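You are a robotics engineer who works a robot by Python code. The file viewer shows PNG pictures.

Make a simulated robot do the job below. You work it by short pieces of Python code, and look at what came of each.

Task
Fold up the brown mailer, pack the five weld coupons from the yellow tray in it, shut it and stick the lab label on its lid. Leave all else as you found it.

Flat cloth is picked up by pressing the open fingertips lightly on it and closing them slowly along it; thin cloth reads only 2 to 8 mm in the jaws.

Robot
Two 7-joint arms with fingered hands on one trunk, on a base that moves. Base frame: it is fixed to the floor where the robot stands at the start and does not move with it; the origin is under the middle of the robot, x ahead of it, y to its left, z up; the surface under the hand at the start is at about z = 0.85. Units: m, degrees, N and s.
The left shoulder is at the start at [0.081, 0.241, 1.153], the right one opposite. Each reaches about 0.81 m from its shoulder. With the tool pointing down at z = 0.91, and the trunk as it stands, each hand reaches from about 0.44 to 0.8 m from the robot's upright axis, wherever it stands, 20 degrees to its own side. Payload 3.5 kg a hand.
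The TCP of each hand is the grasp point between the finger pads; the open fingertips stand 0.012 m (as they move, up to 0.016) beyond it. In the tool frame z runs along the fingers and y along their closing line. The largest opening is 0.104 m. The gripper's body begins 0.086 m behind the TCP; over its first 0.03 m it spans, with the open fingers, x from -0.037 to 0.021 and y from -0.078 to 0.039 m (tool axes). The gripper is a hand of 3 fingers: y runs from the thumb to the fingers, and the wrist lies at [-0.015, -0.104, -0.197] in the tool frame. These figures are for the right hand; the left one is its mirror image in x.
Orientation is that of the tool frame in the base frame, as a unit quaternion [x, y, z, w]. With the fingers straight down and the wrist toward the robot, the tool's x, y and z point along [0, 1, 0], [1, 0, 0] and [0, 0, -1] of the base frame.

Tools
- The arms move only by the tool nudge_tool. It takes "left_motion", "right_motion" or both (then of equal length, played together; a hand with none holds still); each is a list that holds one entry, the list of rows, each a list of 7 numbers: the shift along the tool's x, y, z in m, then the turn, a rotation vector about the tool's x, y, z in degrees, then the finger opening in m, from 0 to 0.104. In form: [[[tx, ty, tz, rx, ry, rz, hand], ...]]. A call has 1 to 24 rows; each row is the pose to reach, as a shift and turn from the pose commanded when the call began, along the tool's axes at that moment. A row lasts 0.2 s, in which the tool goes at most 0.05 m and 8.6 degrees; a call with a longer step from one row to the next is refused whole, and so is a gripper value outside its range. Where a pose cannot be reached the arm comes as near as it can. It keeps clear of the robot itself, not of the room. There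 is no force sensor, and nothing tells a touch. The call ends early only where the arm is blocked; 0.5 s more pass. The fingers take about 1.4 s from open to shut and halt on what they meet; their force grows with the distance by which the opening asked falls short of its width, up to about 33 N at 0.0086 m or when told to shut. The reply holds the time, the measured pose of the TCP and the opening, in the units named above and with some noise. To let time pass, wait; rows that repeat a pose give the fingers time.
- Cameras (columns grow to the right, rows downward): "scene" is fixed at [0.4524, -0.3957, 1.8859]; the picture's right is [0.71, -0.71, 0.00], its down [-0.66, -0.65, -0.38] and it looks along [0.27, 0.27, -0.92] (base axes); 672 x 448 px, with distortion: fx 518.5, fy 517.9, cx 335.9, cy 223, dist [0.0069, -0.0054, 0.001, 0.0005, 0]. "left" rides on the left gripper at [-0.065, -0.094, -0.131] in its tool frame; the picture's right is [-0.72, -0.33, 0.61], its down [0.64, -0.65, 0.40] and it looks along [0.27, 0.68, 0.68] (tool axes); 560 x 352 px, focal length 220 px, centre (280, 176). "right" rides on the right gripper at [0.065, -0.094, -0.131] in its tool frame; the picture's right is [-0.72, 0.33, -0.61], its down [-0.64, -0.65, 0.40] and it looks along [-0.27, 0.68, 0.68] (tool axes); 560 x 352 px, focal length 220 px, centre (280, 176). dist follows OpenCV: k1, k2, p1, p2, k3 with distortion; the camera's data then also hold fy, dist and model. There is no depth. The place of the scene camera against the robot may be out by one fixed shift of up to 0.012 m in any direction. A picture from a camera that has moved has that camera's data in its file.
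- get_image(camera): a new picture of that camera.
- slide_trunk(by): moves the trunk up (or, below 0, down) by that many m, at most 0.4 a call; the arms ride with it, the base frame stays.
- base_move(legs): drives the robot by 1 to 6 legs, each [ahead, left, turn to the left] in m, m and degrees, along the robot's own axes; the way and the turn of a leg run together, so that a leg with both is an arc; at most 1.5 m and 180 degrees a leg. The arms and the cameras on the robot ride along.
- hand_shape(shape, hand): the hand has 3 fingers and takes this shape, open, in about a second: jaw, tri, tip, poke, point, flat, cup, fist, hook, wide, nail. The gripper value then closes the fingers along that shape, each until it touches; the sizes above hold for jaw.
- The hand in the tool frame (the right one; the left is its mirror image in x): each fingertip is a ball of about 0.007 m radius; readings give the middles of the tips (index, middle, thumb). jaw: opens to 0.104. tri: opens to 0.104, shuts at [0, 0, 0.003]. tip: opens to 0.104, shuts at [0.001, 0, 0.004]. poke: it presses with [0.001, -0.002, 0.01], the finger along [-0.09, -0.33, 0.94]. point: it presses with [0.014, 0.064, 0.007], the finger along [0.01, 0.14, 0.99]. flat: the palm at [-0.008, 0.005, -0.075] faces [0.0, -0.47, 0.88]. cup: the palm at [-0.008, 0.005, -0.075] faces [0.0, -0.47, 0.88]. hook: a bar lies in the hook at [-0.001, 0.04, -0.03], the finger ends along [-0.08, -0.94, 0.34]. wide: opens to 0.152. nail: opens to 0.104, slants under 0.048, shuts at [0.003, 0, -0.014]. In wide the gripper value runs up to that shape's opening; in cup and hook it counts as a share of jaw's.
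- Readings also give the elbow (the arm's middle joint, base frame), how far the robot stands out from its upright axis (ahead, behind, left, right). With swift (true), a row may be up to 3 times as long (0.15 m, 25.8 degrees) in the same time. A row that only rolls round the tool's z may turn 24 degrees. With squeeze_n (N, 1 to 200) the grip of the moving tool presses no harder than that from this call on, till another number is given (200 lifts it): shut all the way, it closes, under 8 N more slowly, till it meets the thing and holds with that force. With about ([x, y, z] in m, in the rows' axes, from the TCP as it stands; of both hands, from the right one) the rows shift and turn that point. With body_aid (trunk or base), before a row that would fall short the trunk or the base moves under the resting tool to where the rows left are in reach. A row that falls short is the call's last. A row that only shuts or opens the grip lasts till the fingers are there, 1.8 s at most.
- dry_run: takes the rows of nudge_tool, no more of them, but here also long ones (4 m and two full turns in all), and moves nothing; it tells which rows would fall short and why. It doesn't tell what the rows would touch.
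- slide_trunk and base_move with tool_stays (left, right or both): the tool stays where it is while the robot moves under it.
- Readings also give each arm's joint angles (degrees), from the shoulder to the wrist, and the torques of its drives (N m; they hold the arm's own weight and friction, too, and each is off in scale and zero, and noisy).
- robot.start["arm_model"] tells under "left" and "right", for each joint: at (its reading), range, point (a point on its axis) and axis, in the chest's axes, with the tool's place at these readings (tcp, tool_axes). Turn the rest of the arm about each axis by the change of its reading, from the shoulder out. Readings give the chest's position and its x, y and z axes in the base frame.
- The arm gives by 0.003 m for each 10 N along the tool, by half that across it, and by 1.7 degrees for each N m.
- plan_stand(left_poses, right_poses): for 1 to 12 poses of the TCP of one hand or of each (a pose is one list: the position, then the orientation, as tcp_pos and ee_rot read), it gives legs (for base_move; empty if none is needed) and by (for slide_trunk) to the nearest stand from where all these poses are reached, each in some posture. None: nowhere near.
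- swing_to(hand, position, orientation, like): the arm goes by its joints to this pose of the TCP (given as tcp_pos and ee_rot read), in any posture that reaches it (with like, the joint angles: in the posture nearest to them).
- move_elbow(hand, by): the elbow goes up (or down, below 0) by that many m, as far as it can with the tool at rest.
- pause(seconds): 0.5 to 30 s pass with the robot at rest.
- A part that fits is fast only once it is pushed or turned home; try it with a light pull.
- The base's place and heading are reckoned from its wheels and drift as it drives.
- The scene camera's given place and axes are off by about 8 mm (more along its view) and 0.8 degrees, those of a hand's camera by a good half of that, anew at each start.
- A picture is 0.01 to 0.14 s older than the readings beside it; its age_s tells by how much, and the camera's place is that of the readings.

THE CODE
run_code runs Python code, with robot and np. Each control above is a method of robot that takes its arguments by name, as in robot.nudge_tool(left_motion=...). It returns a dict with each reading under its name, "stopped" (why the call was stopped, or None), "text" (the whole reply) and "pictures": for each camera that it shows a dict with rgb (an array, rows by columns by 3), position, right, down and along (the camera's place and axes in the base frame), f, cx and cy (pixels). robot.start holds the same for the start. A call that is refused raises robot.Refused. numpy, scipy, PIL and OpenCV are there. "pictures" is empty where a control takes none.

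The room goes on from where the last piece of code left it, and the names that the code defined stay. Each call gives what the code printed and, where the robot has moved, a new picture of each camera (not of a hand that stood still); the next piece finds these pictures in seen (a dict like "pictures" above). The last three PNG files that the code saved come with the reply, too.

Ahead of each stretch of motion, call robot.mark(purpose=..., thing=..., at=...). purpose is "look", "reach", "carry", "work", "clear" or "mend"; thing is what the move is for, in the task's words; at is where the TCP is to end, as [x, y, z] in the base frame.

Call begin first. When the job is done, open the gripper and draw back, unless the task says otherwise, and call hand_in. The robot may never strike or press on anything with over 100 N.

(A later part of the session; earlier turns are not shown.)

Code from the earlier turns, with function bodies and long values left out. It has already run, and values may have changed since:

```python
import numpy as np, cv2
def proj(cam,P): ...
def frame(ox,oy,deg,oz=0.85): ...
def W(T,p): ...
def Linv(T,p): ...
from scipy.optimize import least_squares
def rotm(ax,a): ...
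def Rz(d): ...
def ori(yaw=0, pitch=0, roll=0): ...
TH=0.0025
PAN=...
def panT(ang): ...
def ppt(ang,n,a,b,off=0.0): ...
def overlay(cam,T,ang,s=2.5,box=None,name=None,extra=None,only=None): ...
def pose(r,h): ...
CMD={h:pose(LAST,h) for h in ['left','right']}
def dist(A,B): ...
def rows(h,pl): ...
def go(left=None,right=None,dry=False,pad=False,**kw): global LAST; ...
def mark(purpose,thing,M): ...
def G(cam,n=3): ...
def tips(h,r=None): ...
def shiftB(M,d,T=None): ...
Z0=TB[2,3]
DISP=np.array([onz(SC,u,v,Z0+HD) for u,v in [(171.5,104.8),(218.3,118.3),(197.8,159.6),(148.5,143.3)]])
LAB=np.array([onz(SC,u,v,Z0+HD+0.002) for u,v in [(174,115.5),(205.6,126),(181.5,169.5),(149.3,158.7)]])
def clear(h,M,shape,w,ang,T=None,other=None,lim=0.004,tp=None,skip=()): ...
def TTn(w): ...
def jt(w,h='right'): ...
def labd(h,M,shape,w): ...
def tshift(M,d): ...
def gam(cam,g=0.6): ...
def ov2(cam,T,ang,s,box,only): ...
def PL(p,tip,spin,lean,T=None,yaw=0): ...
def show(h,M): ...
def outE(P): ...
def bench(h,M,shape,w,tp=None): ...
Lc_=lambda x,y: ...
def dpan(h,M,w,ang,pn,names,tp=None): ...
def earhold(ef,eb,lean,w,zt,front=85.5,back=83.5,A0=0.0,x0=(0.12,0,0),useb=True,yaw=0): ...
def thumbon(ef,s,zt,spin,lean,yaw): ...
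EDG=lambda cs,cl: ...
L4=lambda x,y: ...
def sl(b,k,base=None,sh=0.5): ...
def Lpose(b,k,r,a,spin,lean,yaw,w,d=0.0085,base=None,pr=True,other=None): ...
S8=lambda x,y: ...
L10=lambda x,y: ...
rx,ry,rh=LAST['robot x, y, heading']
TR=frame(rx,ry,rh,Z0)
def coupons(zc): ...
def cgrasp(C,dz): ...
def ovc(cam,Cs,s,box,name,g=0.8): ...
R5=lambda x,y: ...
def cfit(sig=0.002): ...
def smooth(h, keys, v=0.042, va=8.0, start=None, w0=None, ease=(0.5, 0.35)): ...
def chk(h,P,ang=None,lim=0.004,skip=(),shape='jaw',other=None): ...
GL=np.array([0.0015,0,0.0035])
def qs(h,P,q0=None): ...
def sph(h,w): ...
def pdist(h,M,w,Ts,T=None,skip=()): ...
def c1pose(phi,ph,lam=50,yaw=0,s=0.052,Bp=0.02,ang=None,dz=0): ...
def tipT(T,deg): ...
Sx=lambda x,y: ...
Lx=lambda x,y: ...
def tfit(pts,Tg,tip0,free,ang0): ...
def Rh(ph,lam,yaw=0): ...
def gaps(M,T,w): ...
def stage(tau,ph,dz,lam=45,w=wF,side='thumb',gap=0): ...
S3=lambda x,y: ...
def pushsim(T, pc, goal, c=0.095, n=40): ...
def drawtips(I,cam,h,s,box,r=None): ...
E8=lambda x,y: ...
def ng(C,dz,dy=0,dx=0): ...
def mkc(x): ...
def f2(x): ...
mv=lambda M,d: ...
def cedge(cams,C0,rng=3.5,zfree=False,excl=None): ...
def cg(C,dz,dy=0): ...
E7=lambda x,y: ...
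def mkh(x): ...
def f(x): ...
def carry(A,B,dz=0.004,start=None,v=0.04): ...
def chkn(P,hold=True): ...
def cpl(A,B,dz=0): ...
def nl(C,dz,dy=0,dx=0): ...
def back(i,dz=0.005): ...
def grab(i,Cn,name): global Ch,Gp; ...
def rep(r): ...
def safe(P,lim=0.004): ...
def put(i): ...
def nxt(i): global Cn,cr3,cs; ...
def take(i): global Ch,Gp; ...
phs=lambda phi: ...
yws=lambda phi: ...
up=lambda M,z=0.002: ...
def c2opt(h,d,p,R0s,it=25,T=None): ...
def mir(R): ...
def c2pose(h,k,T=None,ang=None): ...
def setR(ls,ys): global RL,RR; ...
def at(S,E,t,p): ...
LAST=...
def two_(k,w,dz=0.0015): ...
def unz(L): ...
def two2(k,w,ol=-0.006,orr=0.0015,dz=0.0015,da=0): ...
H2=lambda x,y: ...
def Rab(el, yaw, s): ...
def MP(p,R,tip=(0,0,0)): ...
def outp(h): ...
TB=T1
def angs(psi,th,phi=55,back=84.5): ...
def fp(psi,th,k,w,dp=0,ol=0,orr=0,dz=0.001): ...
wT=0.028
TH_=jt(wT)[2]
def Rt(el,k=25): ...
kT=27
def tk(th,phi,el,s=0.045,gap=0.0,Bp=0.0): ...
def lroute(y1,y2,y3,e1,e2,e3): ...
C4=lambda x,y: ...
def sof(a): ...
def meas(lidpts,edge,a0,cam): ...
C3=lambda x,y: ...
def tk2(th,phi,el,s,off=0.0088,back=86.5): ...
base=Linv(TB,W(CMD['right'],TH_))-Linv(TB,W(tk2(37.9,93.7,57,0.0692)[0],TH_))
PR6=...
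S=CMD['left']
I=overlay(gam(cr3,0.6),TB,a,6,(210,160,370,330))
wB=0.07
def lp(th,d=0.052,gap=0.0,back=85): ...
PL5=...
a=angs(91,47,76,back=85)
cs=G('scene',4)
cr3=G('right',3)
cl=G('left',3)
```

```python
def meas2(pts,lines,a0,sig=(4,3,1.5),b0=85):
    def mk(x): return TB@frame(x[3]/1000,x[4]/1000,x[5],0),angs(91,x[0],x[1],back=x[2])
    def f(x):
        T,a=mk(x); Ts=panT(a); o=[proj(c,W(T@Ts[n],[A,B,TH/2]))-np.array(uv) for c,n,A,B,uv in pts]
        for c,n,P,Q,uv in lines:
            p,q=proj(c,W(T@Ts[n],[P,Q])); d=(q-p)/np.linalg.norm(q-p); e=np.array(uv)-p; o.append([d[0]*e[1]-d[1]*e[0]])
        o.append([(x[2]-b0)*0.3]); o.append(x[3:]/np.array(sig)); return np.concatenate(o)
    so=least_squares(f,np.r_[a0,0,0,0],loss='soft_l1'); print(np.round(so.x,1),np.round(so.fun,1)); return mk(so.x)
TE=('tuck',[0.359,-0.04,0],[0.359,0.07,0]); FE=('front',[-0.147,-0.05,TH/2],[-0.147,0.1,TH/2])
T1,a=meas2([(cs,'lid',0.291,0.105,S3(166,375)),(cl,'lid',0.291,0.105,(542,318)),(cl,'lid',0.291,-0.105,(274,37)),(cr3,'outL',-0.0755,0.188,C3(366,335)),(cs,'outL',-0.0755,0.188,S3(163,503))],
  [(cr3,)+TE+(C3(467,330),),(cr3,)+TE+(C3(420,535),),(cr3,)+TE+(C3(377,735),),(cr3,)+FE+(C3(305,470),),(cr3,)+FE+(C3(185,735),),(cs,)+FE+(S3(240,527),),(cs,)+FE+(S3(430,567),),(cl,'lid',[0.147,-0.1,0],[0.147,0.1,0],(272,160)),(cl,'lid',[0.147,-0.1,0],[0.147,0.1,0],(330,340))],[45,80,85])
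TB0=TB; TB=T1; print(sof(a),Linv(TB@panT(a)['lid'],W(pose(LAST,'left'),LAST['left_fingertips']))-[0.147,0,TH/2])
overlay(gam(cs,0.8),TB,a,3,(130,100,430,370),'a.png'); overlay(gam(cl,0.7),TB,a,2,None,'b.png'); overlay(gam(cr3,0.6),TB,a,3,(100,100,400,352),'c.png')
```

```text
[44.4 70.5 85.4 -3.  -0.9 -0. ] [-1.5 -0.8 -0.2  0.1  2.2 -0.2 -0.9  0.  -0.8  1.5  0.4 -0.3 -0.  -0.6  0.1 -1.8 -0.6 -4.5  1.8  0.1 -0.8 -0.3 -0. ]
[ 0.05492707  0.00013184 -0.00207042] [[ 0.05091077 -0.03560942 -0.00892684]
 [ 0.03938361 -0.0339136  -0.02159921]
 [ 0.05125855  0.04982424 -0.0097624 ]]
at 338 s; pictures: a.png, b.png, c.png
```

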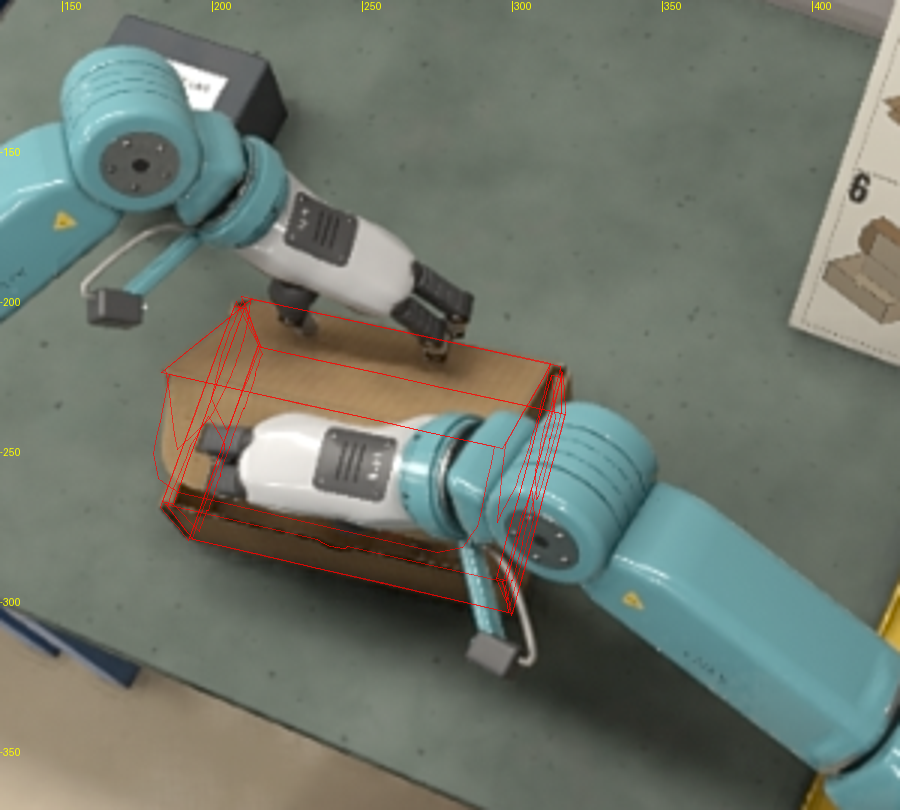

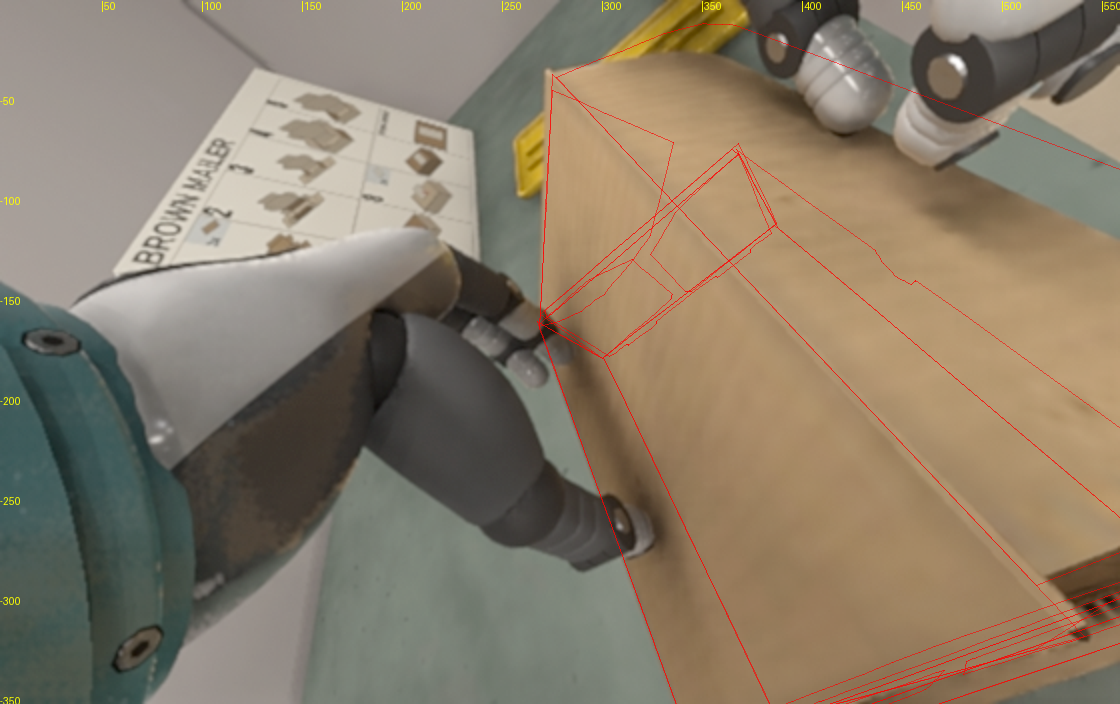

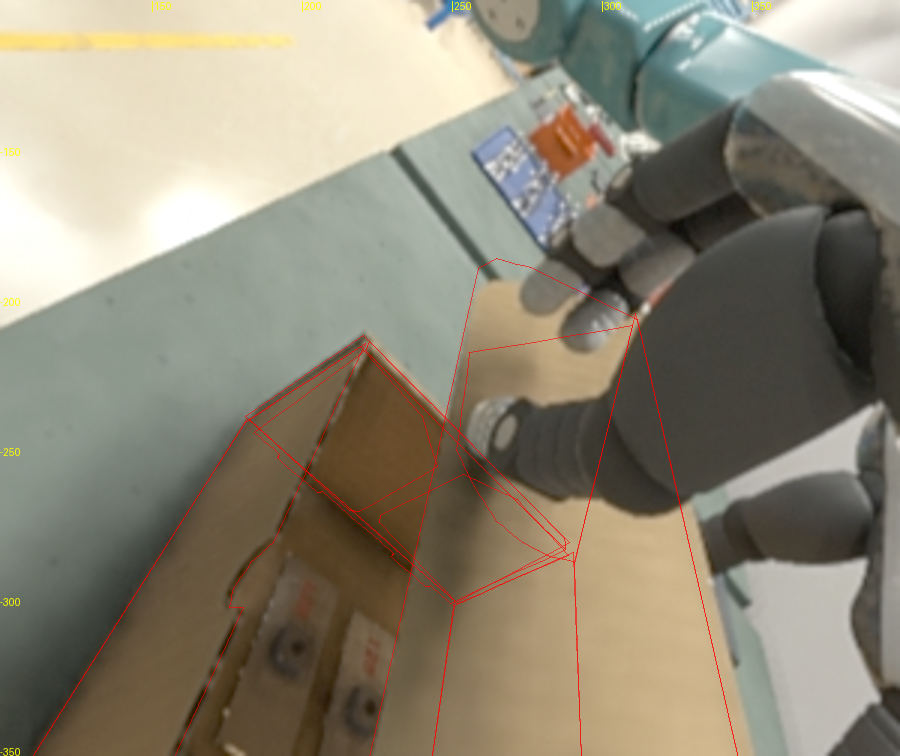

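```python
def lq(th,extra=0.0,back=85):
    d=0.051+0.007*np.radians(th-44.4); p=ppt(angs(91,th,back=back),'lid',0.147+d,0.0515,-(0.0095-extra)); return MP(p+[-0.0004,0,-0.0007],Rz(4)@ori(-90,0),jt(wB,'left')[2])
def rq(th,ph,el,s,da=0.0,back=85):
    p=ppt(angs(91,th,ph,back=back),'tuck',0.291+s,0.0,-0.0083); return MP(p+[da-0.0005,0.0005,0.0015],Rt(el,kT),TH_)
print(dist(lq(44.4),CMD['left']),Linv(TB,lq(44.4)[:3,3])-Linv(TB,CMD['left'][:3,3]),Linv(TB,rq(44.4,77,81,0.055)[:3,3])-Linv(TB,CMD['right'][:3,3]))
J1=[(45.5,84,74,0.054),(47,91,67,0.053),(49,98,60,0.052),(51,104,53,0.051),(53.5,109,46,0.050),(56,112,39,0.049),(58,113,33,0.048)]
PLj=[(lq(t[0],0.0003*i/6),wB) for i,t in enumerate(J1)]; PRj=[(rq(*t,da=0.0015*(i+1)/7),wT) for i,t in enumerate(J1)]
rd=go(left=PLj,right=PRj,dry=True)
if 'every row is in reach' in rd['text'] and 'short' not in rd['text']:
    mark('work','lid of the mailer',PRj[-1][0])
    r=go(left=PLj,right=PRj)
    a=angs(91,58,113,back=85); cs=G('scene',4); cr3=G('right',3); cl=G('left',3); print(tips('left'),tips('right'),sof(a))
    overlay(gam(cs,0.8),TB,a,3,(130,100,430,370),'a.png'); overlay(gam(cl,0.7),TB,a,2,None,'b.png'); overlay(gam(cr3,0.6),TB,a,3,(100,100,400,352),'c.png')
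```

```text
(np.float64(0.001207058516526686), np.float64(0.023108686429665164)) [ 0.00095315  0.00062823 -0.0003922 ] [-0.00175811 -0.00032121 -0.00075707]
7 rows; every row is in reach
left fingertips at the last pose, as now bent (base frame): [[0.637, -0.032, 0.957], [0.649, -0.022, 0.958], [0.591, 0.04, 0.958]]
right fingertips at the last pose, as now bent (base frame): [[0.5, -0.033, 0.961], [0.508, -0.028, 0.975], [0.536, -0.056, 0.955]]
t 339.5 stopped None
  left box [0.0441 0.0089 0.112 ] err [ 0.9 -0.2  0.5] deg 0.5 w 0.0744 jaw q [64, 15, -48, 82, -107, 82, 144] F [-5.8  1.9 -7.4]
  right box [-0.0688  0.0184  0.111 ] err [-2.3 -0.2 -1.2] deg 0.2 w 0.0274 jaw q [40, 41, -65, 128, -143, 25, 131] F [4.8 2.  0.3]
[[ 0.04138675 -0.03272973  0.10741845]
 [ 0.05845101 -0.03180035  0.10933867]
 [ 0.04194724  0.0518273   0.10749141]] [[-0.07764443  0.03971481  0.10936702]
 [-0.06807594  0.0387781   0.12438056]
 [-0.05836382  0.00065319  0.10434119]] [ 0.04797176  0.00065319 -0.0092163 ]
at 340 s; pictures: scene, right, left, a.png, b.png, c.png
```

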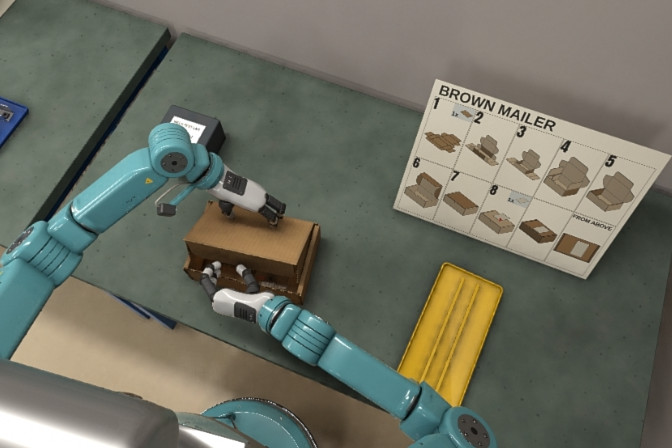

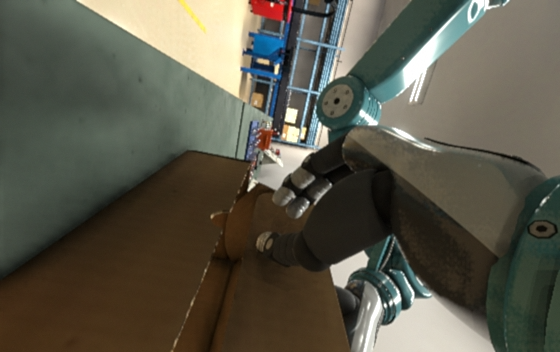

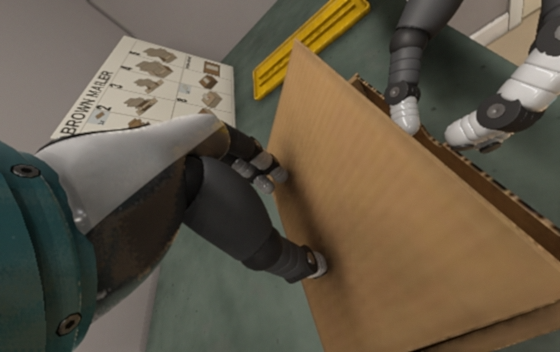

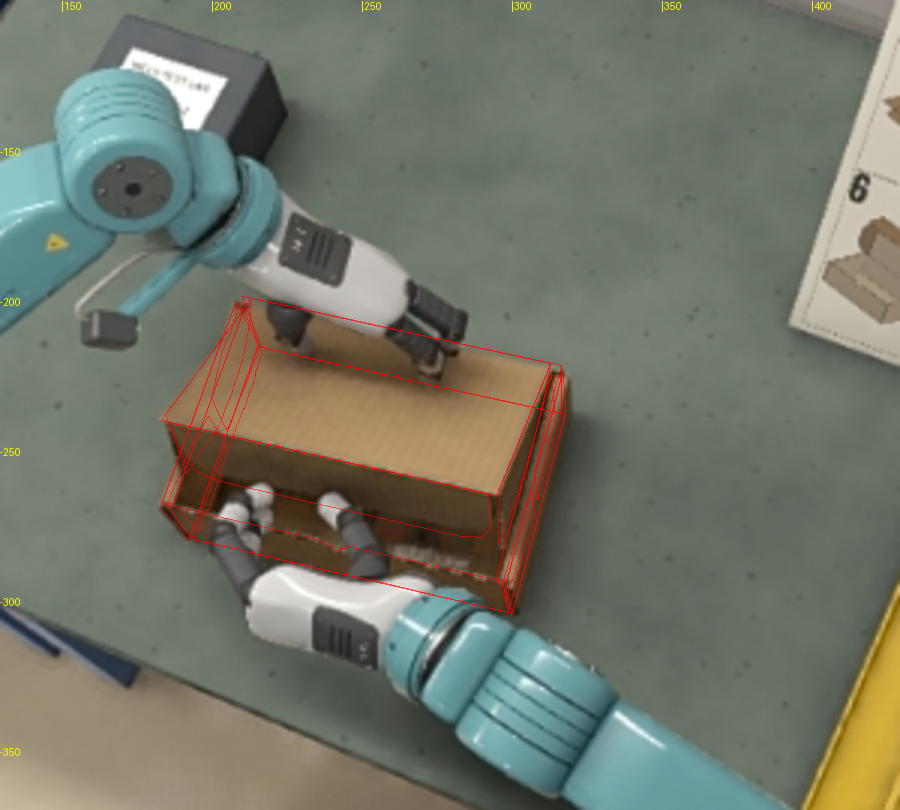

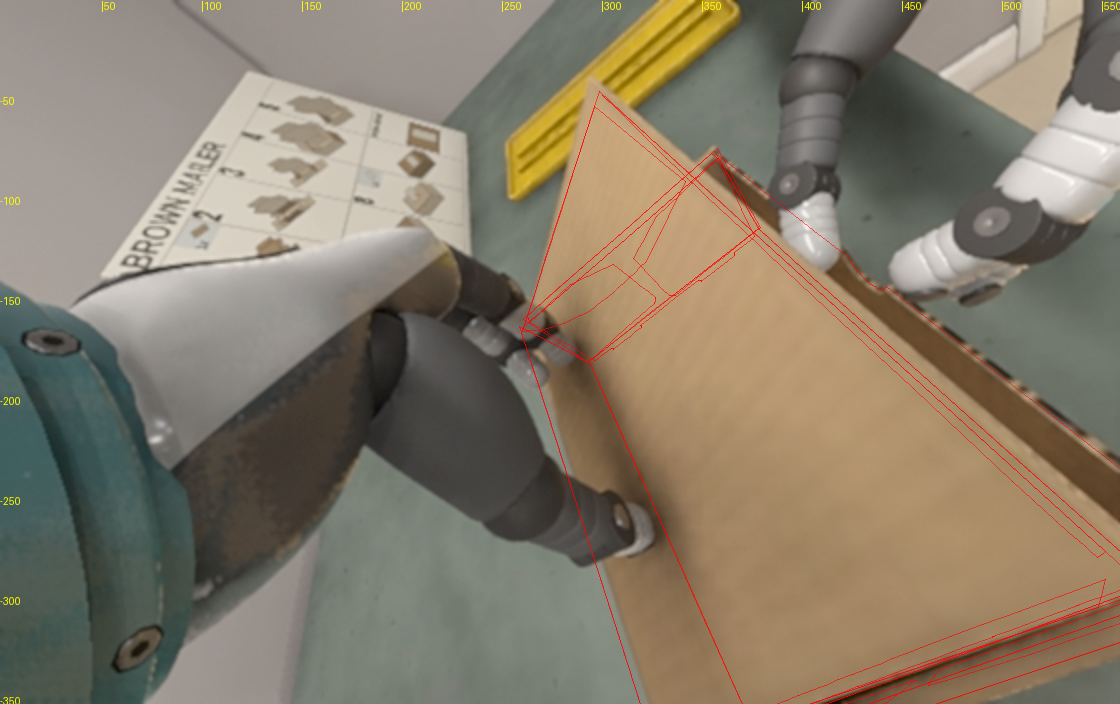

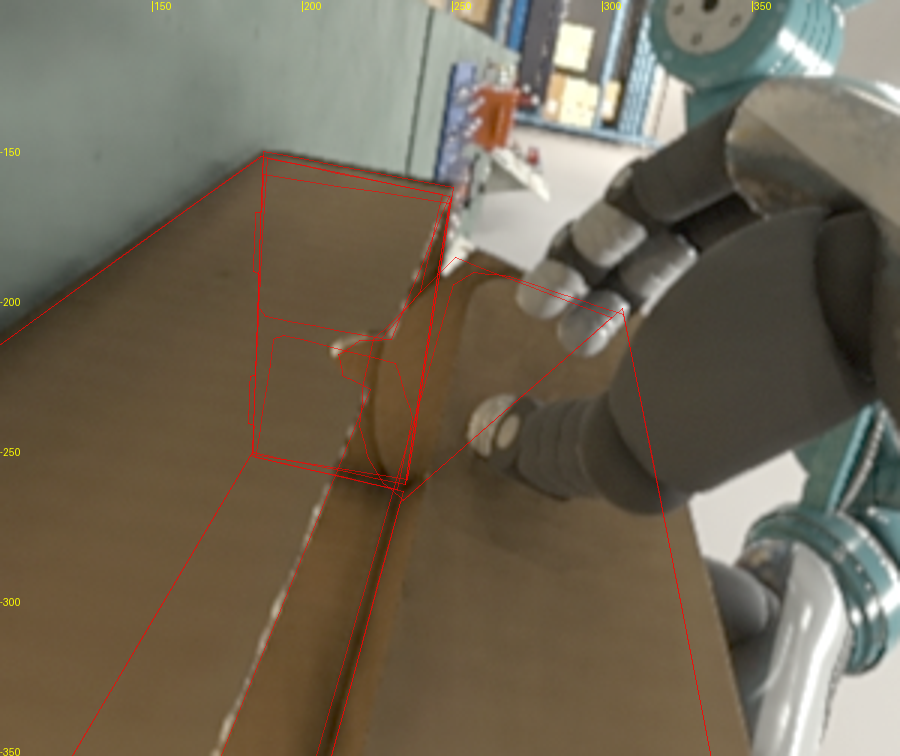

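```python
LH=('lid',[0.147,-0.1,0],[0.147,0.1,0]); LF=('lid',[0.291,-0.1,0],[0.291,0.1,0])
T1,a=meas2([(cs,'lid',0.291,0.105,S3(165,417)),(cs,'lid',0.291,-0.105,S3(502,496)),(cl,'lid',0.291,-0.105,H2(591,77)),(cr3,'outL',-0.0755,0.188,C3(452,188)),(cs,'outL',-0.0755,0.188,S3(163,506)),(cl,'outR',-0.0755,-0.188,H2(715,148)),(cr3,'duL',0.262,0.169,C3(475,250))],
  [(cr3,)+TE+(C3(460,320),),(cr3,)+TE+(C3(415,530),),(cr3,)+TE+(C3(368,735),),(cs,)+TE+(S3(420,525),),(cs,)+TE+(S3(290,496),),(cr3,)+FE+(C3(410,290),),(cr3,)+FE+(C3(220,740),),(cs,)+FE+(S3(280,535),),(cs,)+FE+(S3(430,567),),(cl,)+FE+(H2(1050,415),),(cl,)+LH+(H2(548,400),),(cl,)+LH+(H2(646,700),),(cl,)+LF+(H2(850,275),),(cl,)+LF+(H2(1110,490),)],[56,113,87],b0=87)
TB=T1; print(sof(a),Linv(TB@panT(a)['lid'],W(pose(LAST,'left'),LAST['left_fingertips']))-[0.147,0,TH/2]); print('tip',ppt(a,'tuck',0.359,0),'front top inner',ppt(a,'front',-0.147,0.05,0.0015))
```

```text
[ 54.9 119.4  91.2   0.1  -2.4   0.7] [-1.5  2.6 -0.7  0.3  0.5 -1.8  0.1 -0.1  0.6  1.5 -1.3 -0.1  0.4 -1.7 -1.1  0.4  0.9 -0.1  0.3 -0.4 -2.9 -1.2 -1.   1.9  2.1  6.  -2.9 -0.7  1.3  0.  -0.8
  0.5]
[ 0.05365754  0.00374711 -0.00777974] [[ 0.04492637 -0.03086345 -0.00900869]
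 [ 0.03205403 -0.03014459 -0.02038964]
 [ 0.04365602  0.05368023 -0.00998947]]
tip [-0.05210696  0.          0.0892978 ] front top inner [-0.0712262  0.05       0.0742127]
at 340 s; pictures: none, as the robot has not moved
```

```python
def lq0(th,back):
    d=0.0443+0.007*np.radians(th-55); return ppt(angs(91,th,back=back),'lid',0.147+d,0.05,-0.0095)
def rq0(th,ph,s,back): return ppt(angs(91,th,ph,back=back),'tuck',0.291+s,0.0,-0.0078)
L0=CMD['left'].copy(); R0=CMD['right'].copy(); l0=lq0(54.9,91.2); r0=rq0(54.9,119.4,0.0537,91.2); rp=Linv(TB,W(R0,TH_))
J2=[(58.5,116.5,29,0.052,90.8),(62,113.5,26,0.050,90.4),(66,110,23,0.045,90),(70,106,21,0.037,89.5)]
PLj=[(shiftB(L0,lq0(t[0],t[4])-l0+[0,0,-0.0002*(i+1)]),wB) for i,t in enumerate(J2)]
PRj=[(MP(rp+rq0(t[0],t[1],t[3],t[4])-r0,Rt(t[2],kT),TH_),wT) for t in J2]
for (M,w),t in zip(PRj,J2):
    aa=angs(91,t[0],t[1],back=t[4]); print(np.round(Linv(TB,W(M,TH_)),4),np.round(ppt(aa,'tuck',0.359,0),4),clear('right',M,'jaw',wT,aa,lim=0.008,skip=('tuck',)),clear('right',M,'jaw',wT,aa,lim=0.03,skip=[n for n in PAN]))
rd=go(left=PLj,right=PRj,dry=True)
if 'every row is in reach' in rd['text'] and 'short' not in rd['text']:
    mark('work','lid of the mailer',PRj[-1][0])
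    r=go(left=PLj,right=PRj)
    a=aa; cs=G('scene',4); cr3=G('right',3); cl=G('left',3); print(tips('left'),tips('right'),sof(a))
    overlay(gam(cs,0.8),TB,a,3,(130,100,430,370),'a.png'); overlay(gam(cl,0.7),TB,a,2,None,'b.png'); overlay(gam(cr3,0.6),TB,a,3,(100,100,400,352),'c.png')
```

```text
[-0.0602  0.0036  0.0997] [-0.0557  0.      0.0817]  
[-0.0634  0.0036  0.0939] [-0.059   0.      0.0741]  
[-0.0666  0.0036  0.0898] [-0.0623  0.      0.065 ]  
[-0.0691  0.0036  0.0884] [-0.0654  0.      0.0557] thumb1|front:7 
4 rows; every row is in reach
left fingertips at the last pose, as now bent (base frame): [[0.63, -0.036, 0.947], [0.643, -0.026, 0.948], [0.585, 0.035, 0.947]]
right fingertips at the last pose, as now bent (base frame): [[0.489, -0.041, 0.94], [0.494, -0.037, 0.956], [0.525, -0.062, 0.939]]
t 340.8 stopped None
  left box [0.0372 0.0094 0.1065] err [ 1.2 -1.6  4.3] deg 0.6 w 0.0686 jaw q [62, 15, -46, 84, -108, 83, 144] F [-5.1  2.1 -8.6]
  right box [-0.0811  0.0209  0.0915] err [-0.8 -0.7 -1.2] deg 0.2 w 0.0264 jaw q [28, 40, -62, 126, -149, 17, 116] F [ 2.5 -1.   2.2]
[[ 0.03396015 -0.03220129  0.1020155 ]
 [ 0.05103317 -0.0315102   0.10395823]
 [ 0.03434524  0.05328114  0.10466636]] [[-0.08938465  0.04227646  0.08809538]
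 [-0.08312208  0.0413278   0.10476033]
 [-0.06943522  0.00258699  0.08700648]] [ 0.03701358  0.00258699 -0.00618966]
at 341 s; pictures: scene, right, left, a.png, b.png, c.png
```

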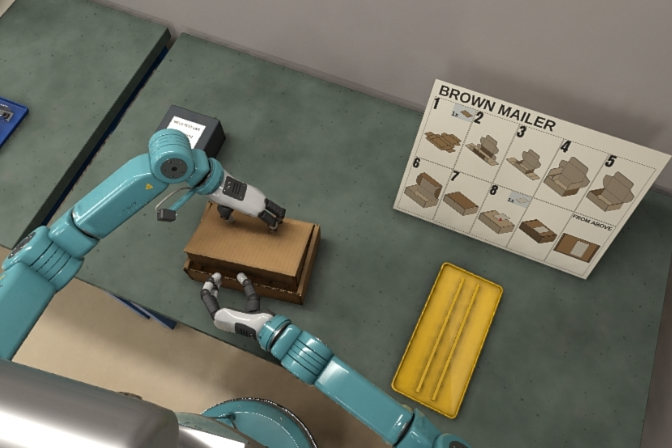

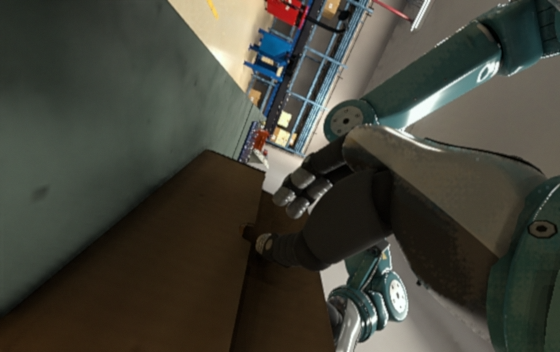

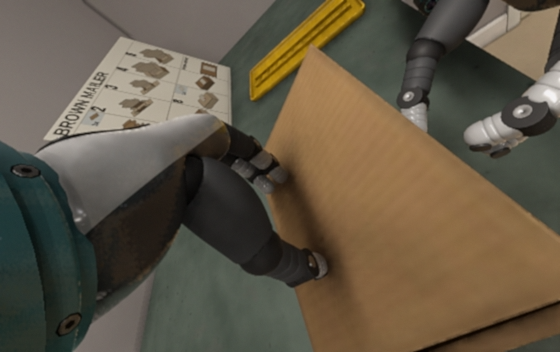

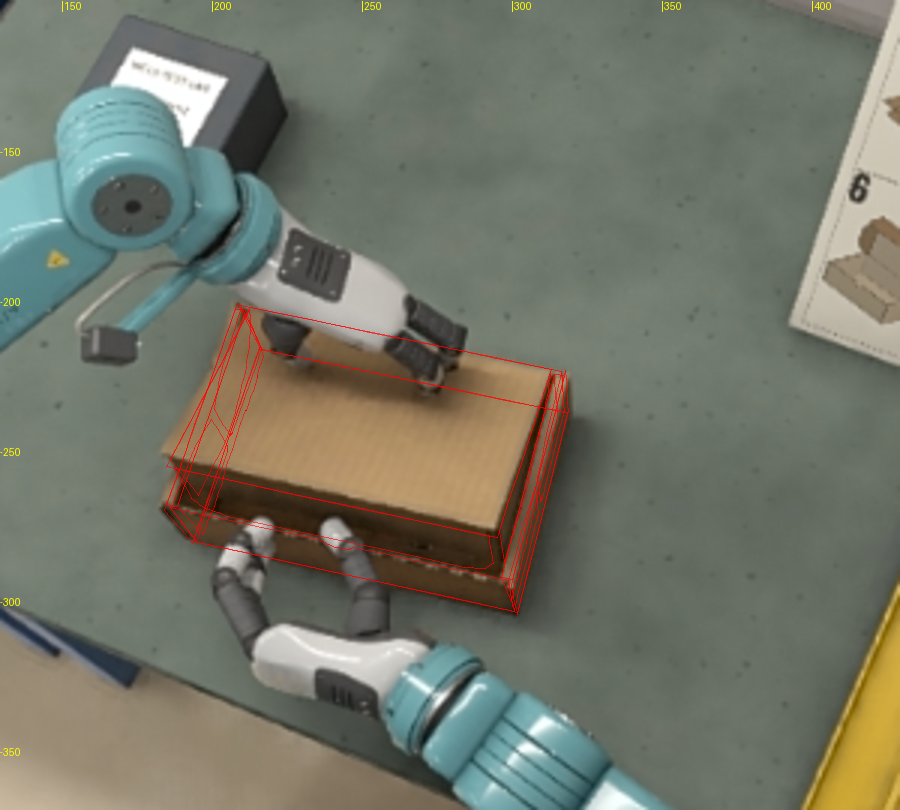

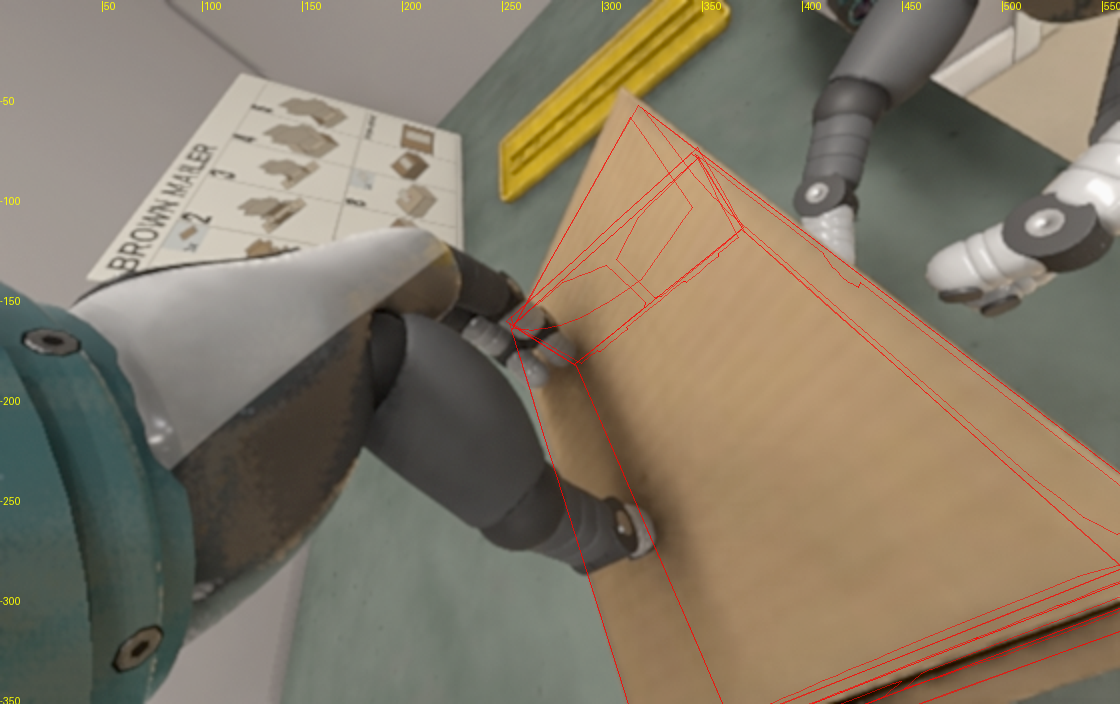

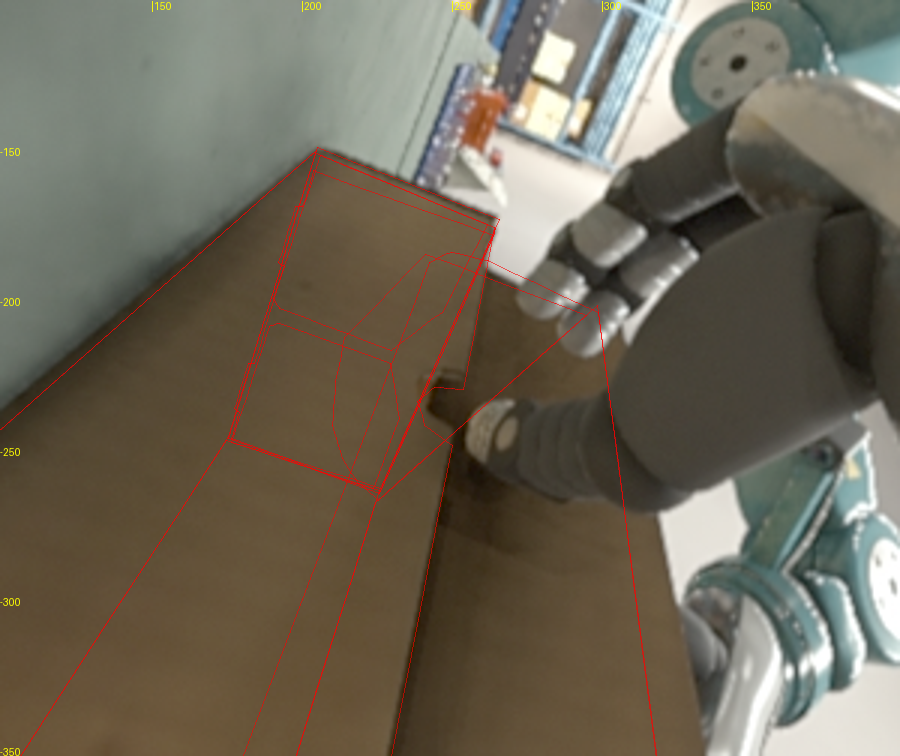

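```python
PLj=[(shiftB(L0,lq0(t,89.5)-l0+[0,0,-0.001]),wB) for t in (74,78,81,83,83)]
PRj=[(MP((A,0.002,z),Rt(el,kT),TH_),wT) for A,z,el in [(-0.076,0.090,23),(-0.084,0.104,30),(-0.084,0.124,38),(-0.070,0.136,46),(-0.054,0.130,54)]]
rd=go(left=PLj,right=PRj,dry=True); print(clear('right',PRj[-1][0],'jaw',wT,angs(91,75,100,back=89),lim=0.03,other=('left',PLj[-1][0],'jaw',wB)))
if 'every row is in reach' in rd['text'] and 'short' not in rd['text']:
    mark('work','lid of the mailer',PRj[-1][0])
    r=go(left=PLj,right=PRj)
    a=angs(91,78,99,back=89); cs=G('scene',4); cr3=G('right',3); cl=G('left',3); print(tips('left'),tips('right'))
    overlay(gam(cs,0.8),TB,a,3,(130,100,430,370),'a.png'); overlay(gam(cr3,0.6),TB,a,2,None,'c.png')
```

```text
5 rows; every row is in reach
left fingertips at the last pose, as now bent (base frame): [[0.625, -0.04, 0.938], [0.638, -0.029, 0.939], [0.578, 0.033, 0.94]]
right fingertips at the last pose, as now bent (base frame): [[0.505, -0.032, 0.992], [0.517, -0.024, 1.002], [0.54, -0.055, 0.98]]
thumb1|lid:11 thumb1|tuck:12 thumb2|lid:19 thumb2|tuck:19 index1|lid:22 index1|tuck:22
t 342.3 stopped None
  left box [0.0306 0.0108 0.0936] err [ 0.7 -0.2  1.1] deg 0.2 w 0.0686 jaw q [61, 16, -47, 85, -109, 82, 145] F [-2.4 -0.3 -8. ]
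  right box [-0.0597  0.0168  0.1393] err [ 1.4 -3.2 -0.4] deg 0.3 w 0.0255 jaw q [44, 35, -52, 124, -114, 44, 130] F [0.5 1.1 0.6]
[[ 0.02730219 -0.03078996  0.08940567]
 [ 0.04438619 -0.03010959  0.09077096]
 [ 0.02579552  0.05486512  0.0901107 ]] [[-0.06852813  0.03819232  0.14093508]
 [-0.0541883   0.03728744  0.15148925]
 [-0.05232013 -0.00148075  0.1291976 ]]
at 342 s; pictures: scene, right, left, a.png, c.png
```

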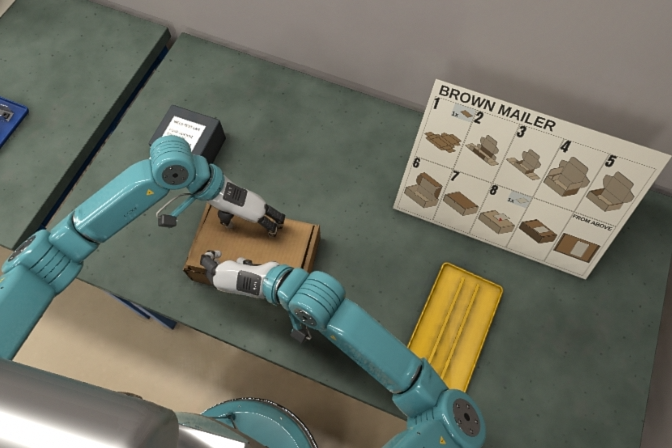

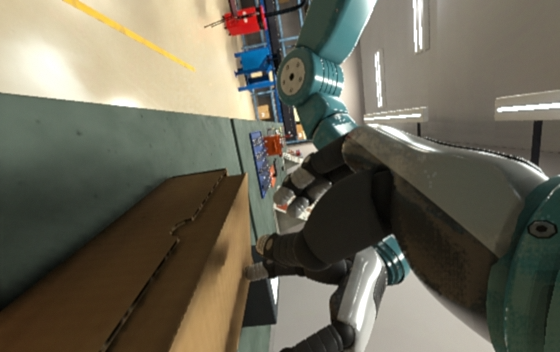

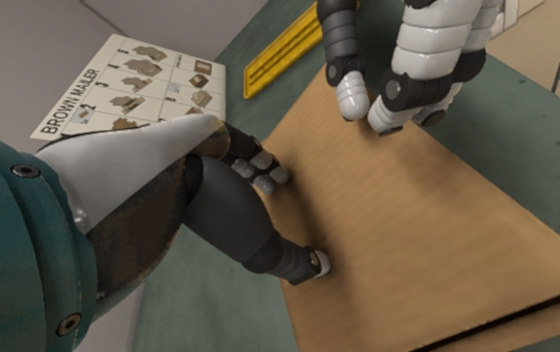

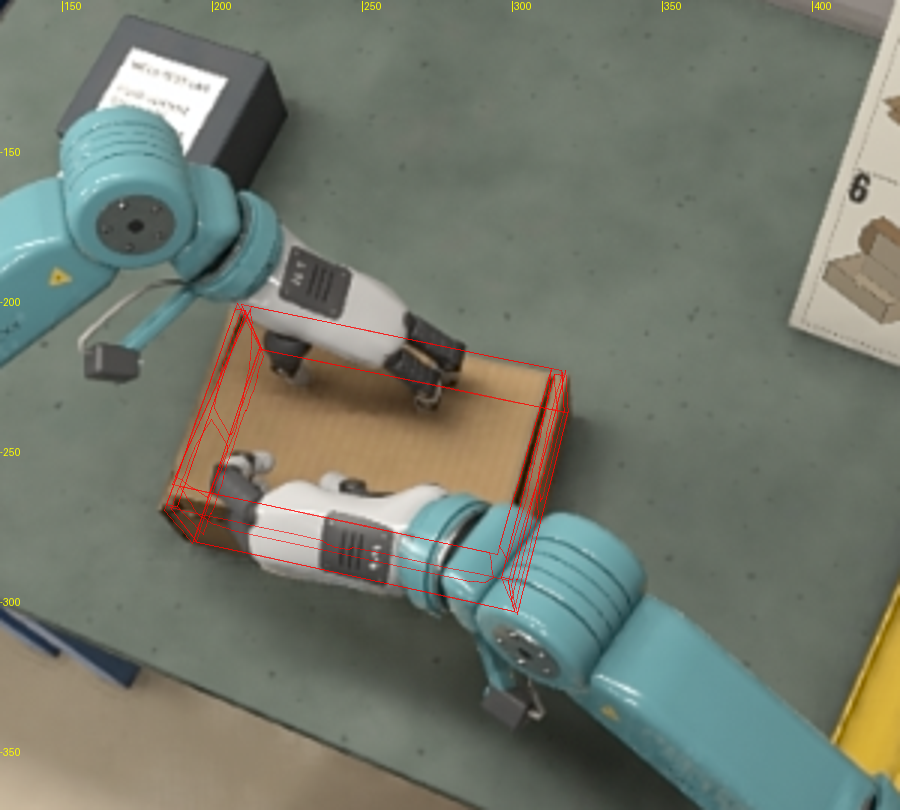

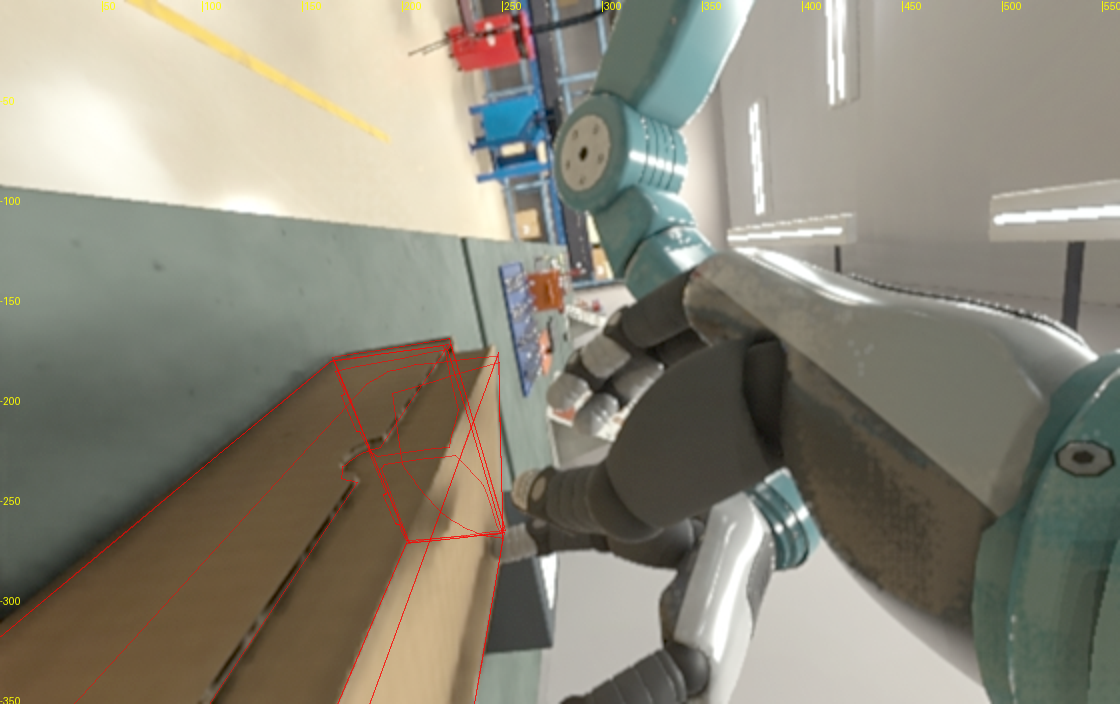

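```python
print(np.round(Linv(TR,LAB),4))
ax=(LAB[0]+LAB[1]-LAB[2]-LAB[3])/2; c=LAB.mean(0); FL=frame(c[0],c[1],np.degrees(np.arctan2(ax[1],ax[0])),c[2]); print(np.linalg.norm(ax),np.degrees(np.arctan2(ax[1],ax[0]))-rh,c[2]-Z0)
R0l=np.array([[0,-1,0],[0,0,-1],[1,0,0]],float).T   # columns x,y,z : z=+x, y=down
R0l=np.column_stack([np.cross([0,0,-1],[1,0,0]),[0,0,-1],[1,0,0]]).astype(float)
beta=42; PX=-0.0575+0.013
def lab(F,dx=0,dz=0,dy=0,tilt=0,b=None):
    M=np.eye(4); M[:3,:3]=rotm([0,1,0],np.radians(tilt))@Rz(-(beta if b is None else b))@R0l; M[:3,3]=np.array([PX+dx,dy,dz])-M[:3,:3]@GL; return F@M
Ash=angs(91,90,90,back=88)
Gl=lab(FL); preLab=lab(FL,-0.04)
print('grasp',clear('left',Gl,'jaw',0.024,Ash,lim=0.02),labd('left',Gl,'jaw',0.024))
def onlid(tilt,lift=0.0,Ac=0.003,Bc=0.0,zt=0.0765):
    M=np.eye(4); M[:3,:3]=rotm([0,1,0],np.radians(tilt)); M[:3,3]=np.array([Ac+0.0575,Bc,zt+lift])-M[:3,:3]@np.array([0.0575,0,0]); return TB@M
for t in (14,18,22,26):
    M=lab(onlid(t)); print(t,np.round(Linv(TB,M[:3,3]),3),clear('left',M,'jaw',0.002,Ash,lim=0.015,skip=('tuck','duL','inL','outL','feL')),'|',clear('left',M,'jaw',0.014,Ash,lim=0.015,skip=('tuck','duL','inL','outL','feL')),round(np.linalg.norm(Linv(TR,W(M,[0.015,-0.104,-0.197]))-[0.081,0.241,0.302]),3))
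S=CMD['left']; s=Linv(TB,S[:3,3]); e=Linv(TB,preLab[:3,3])
PL6=smooth('left',[(at(S,preLab,0.03,(s[0],s[1]+0.01,0.15)),0.06),(at(S,preLab,0.5,(0.03,0.17,0.16)),0.04),(at(S,preLab,0.92,(e[0]-0.03,e[1]+0.01,0.10)),0.026),(preLab,0.026)],ease=(0.4,0.3))
Rpress=MP((-0.052,0.002,0.0805),Rt(58,kT),TH_)
chk('left',PL6,Ash,lim=0.015,other=('right',Rpress,'jaw',wT))
seq=PL6[1::2]+[(Gl,0.02),(lab(FL,-0.03,0.03,tilt=15),0),(lab(onlid(20,0.03)),0),(lab(onlid(20)),0),(tshift(lab(onlid(20)),(0,0,-0.035)),0)]
print(robot.dry_run(left_motion=rows('left',seq))['text'])
```

```text
[[0.7169 0.2625 0.078 ]
 [0.7078 0.1866 0.078 ]
 [0.594  0.1995 0.078 ]
 [0.6021 0.2742 0.078 ]]
0.11493279353718683 -6.133559422077177 0.07800000000000007
grasp index2|LABEL:-14 middle1|LABEL:-13 index1|LABEL:-13 middle2|LABEL:-10 index3|LABEL:-7 index1|DISP:2 thumb1|LABEL:5 middle3|LABEL:6 thumb2|LABEL:9 index2|DISP:12 middle1|DISP:14 thumb1|DISP:16 11
14 [-0.04   0.003  0.102] index3|lid:-4 index3|front:-3 index2|lid:-3 middle3|front:0 index2|front:0 middle2|front:1 middle3|lid:3 middle2|lid:4 index1|lid:8 middle1|lid:11 | index3|lid:-10 index2|lid:-9 index3|front:-8 middle2|front:-3 index2|front:-3 middle3|front:-3 middle2|lid:-1 middle3|lid:2 index1|lid:2 middle1|lid:5 middle1|front:12 0.254
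18 [-0.038  0.003  0.109] index3|lid:4 index2|lid:6 index3|front:6 index2|front:8 middle3|front:9 middle2|front:10 middle3|lid:11 middle2|lid:12 | index3|lid:-1 index2|lid:-0 index3|front:0 index2|front:2 middle3|front:4 middle2|front:5 middle3|lid:7 middle2|lid:7 index1|lid:9 middle1|lid:13 0.261
22 [-0.036  0.003  0.115] index3|lid:13 index2|lid:14 index3|front:15 | index3|lid:7 index2|lid:9 index3|front:9 index2|front:10 middle3|front:13 middle2|front:14 middle3|lid:14 0.27
26 [-0.033  0.003  0.122]  |  0.281
0 [0.03  0.017 0.112] 0.066 26 
1 [0.03  0.03  0.131] 0.062 29 
2 [0.03  0.046 0.142] 0.058 33 
3 [0.03  0.062 0.149] 0.055 38 
4 [0.03  0.077 0.153] 0.053 42 
5 [0.03  0.093 0.155] 0.05 38 
6 [0.03  0.109 0.156] 0.048 35 
7 [0.031 0.124 0.156] 0.046 31 
8 [0.032 0.138 0.155] 0.044 28 
9 [0.034 0.151 0.153] 0.042 26 
10 [0.037 0.164 0.151] 0.04 24 
11 [0.04  0.176 0.147] 0.038 23 
12 [0.044 0.187 0.143] 0.037 22 
13 [0.048 0.197 0.137] 0.035 22 
14 [0.053 0.207 0.131] 0.033 23 
15 [0.059 0.215 0.124] 0.032 25 
16 [0.066 0.223 0.116] 0.03 28 
17 [0.074 0.23  0.108] 0.029 31 
18 [0.083 0.235 0.099] 0.027 36 
19 [0.093 0.238 0.09 ] 0.026 41 
20 [0.101 0.237 0.083] 0.026 45 
21 [0.108 0.236 0.078] 0.026 48 index1|LABEL:8
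every row is in reach
left fingertips at the last pose, as now bent (base frame): [[0.512, -0.042, 0.929], [0.509, -0.058, 0.932], [0.535, -0.03, 1.01]]
at 342 s; pictures: scene
```

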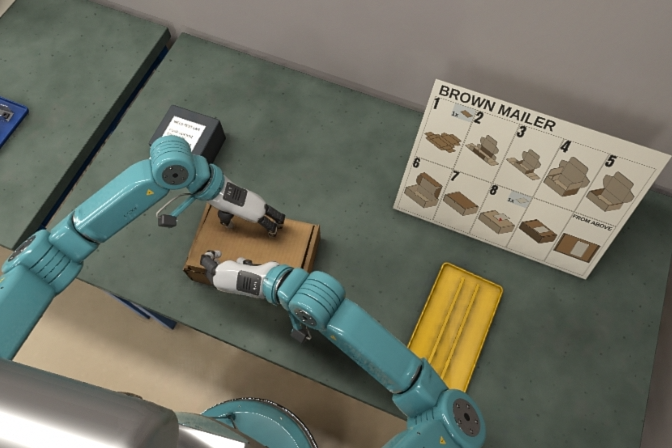

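```python
PRp=[(MP((-0.052,0.002,z),Rt(el,kT),TH_),wT) for z,el in [(0.114,57),(0.100,59),(0.091,60),(0.085,60),(0.0815,60),(0.0795,60)]]
Rpress=PRp[-1][0]
mark('work','lid of the mailer',Rpress)
r=go(left=[(S,wB),(S,wB)]+PL6,right=PRp,pad=True)
cs=G('scene',4); cr3=G('right',3); cl=G('left',4); print(tips('right'))
overlay(gam(cs,0.8),TB,None,4,(160,170,350,320),'a.png'); overlay(gam(cr3,0.6),TB,Ash,2,None,'c.png')
I=overlay(gam(cl,1.0),TB,None,3,(160,60,560,352),extra=list(LAB)+list(DISP)); drawtips(I,cl,'left',3,(160,60,560,352)).save('b.png')
```

```text
t 347.5 stopped None
  left box [0.1076 0.236  0.075 ] err [-0.3  0.5 -3. ] deg 0.2 w 0.025 jaw q [41, 59, -49, 96, -89, 35, -35] F [ 1.9 -1.4 -0.6]
  right box [-0.0559  0.0217  0.0914] err [2.1 1.6 1.5] deg 0.3 w 0.0274 jaw q [41, 35, -55, 117, -108, 40, 124] F [ 0.9  0.6 -7.9]
[[-0.06453139  0.04301058  0.09390292]
 [-0.04922259  0.04209513  0.10299372]
 [-0.04957873  0.00333323  0.08061587]]
at 348 s; pictures: scene, right, left, a.png, c.png, b.png
```

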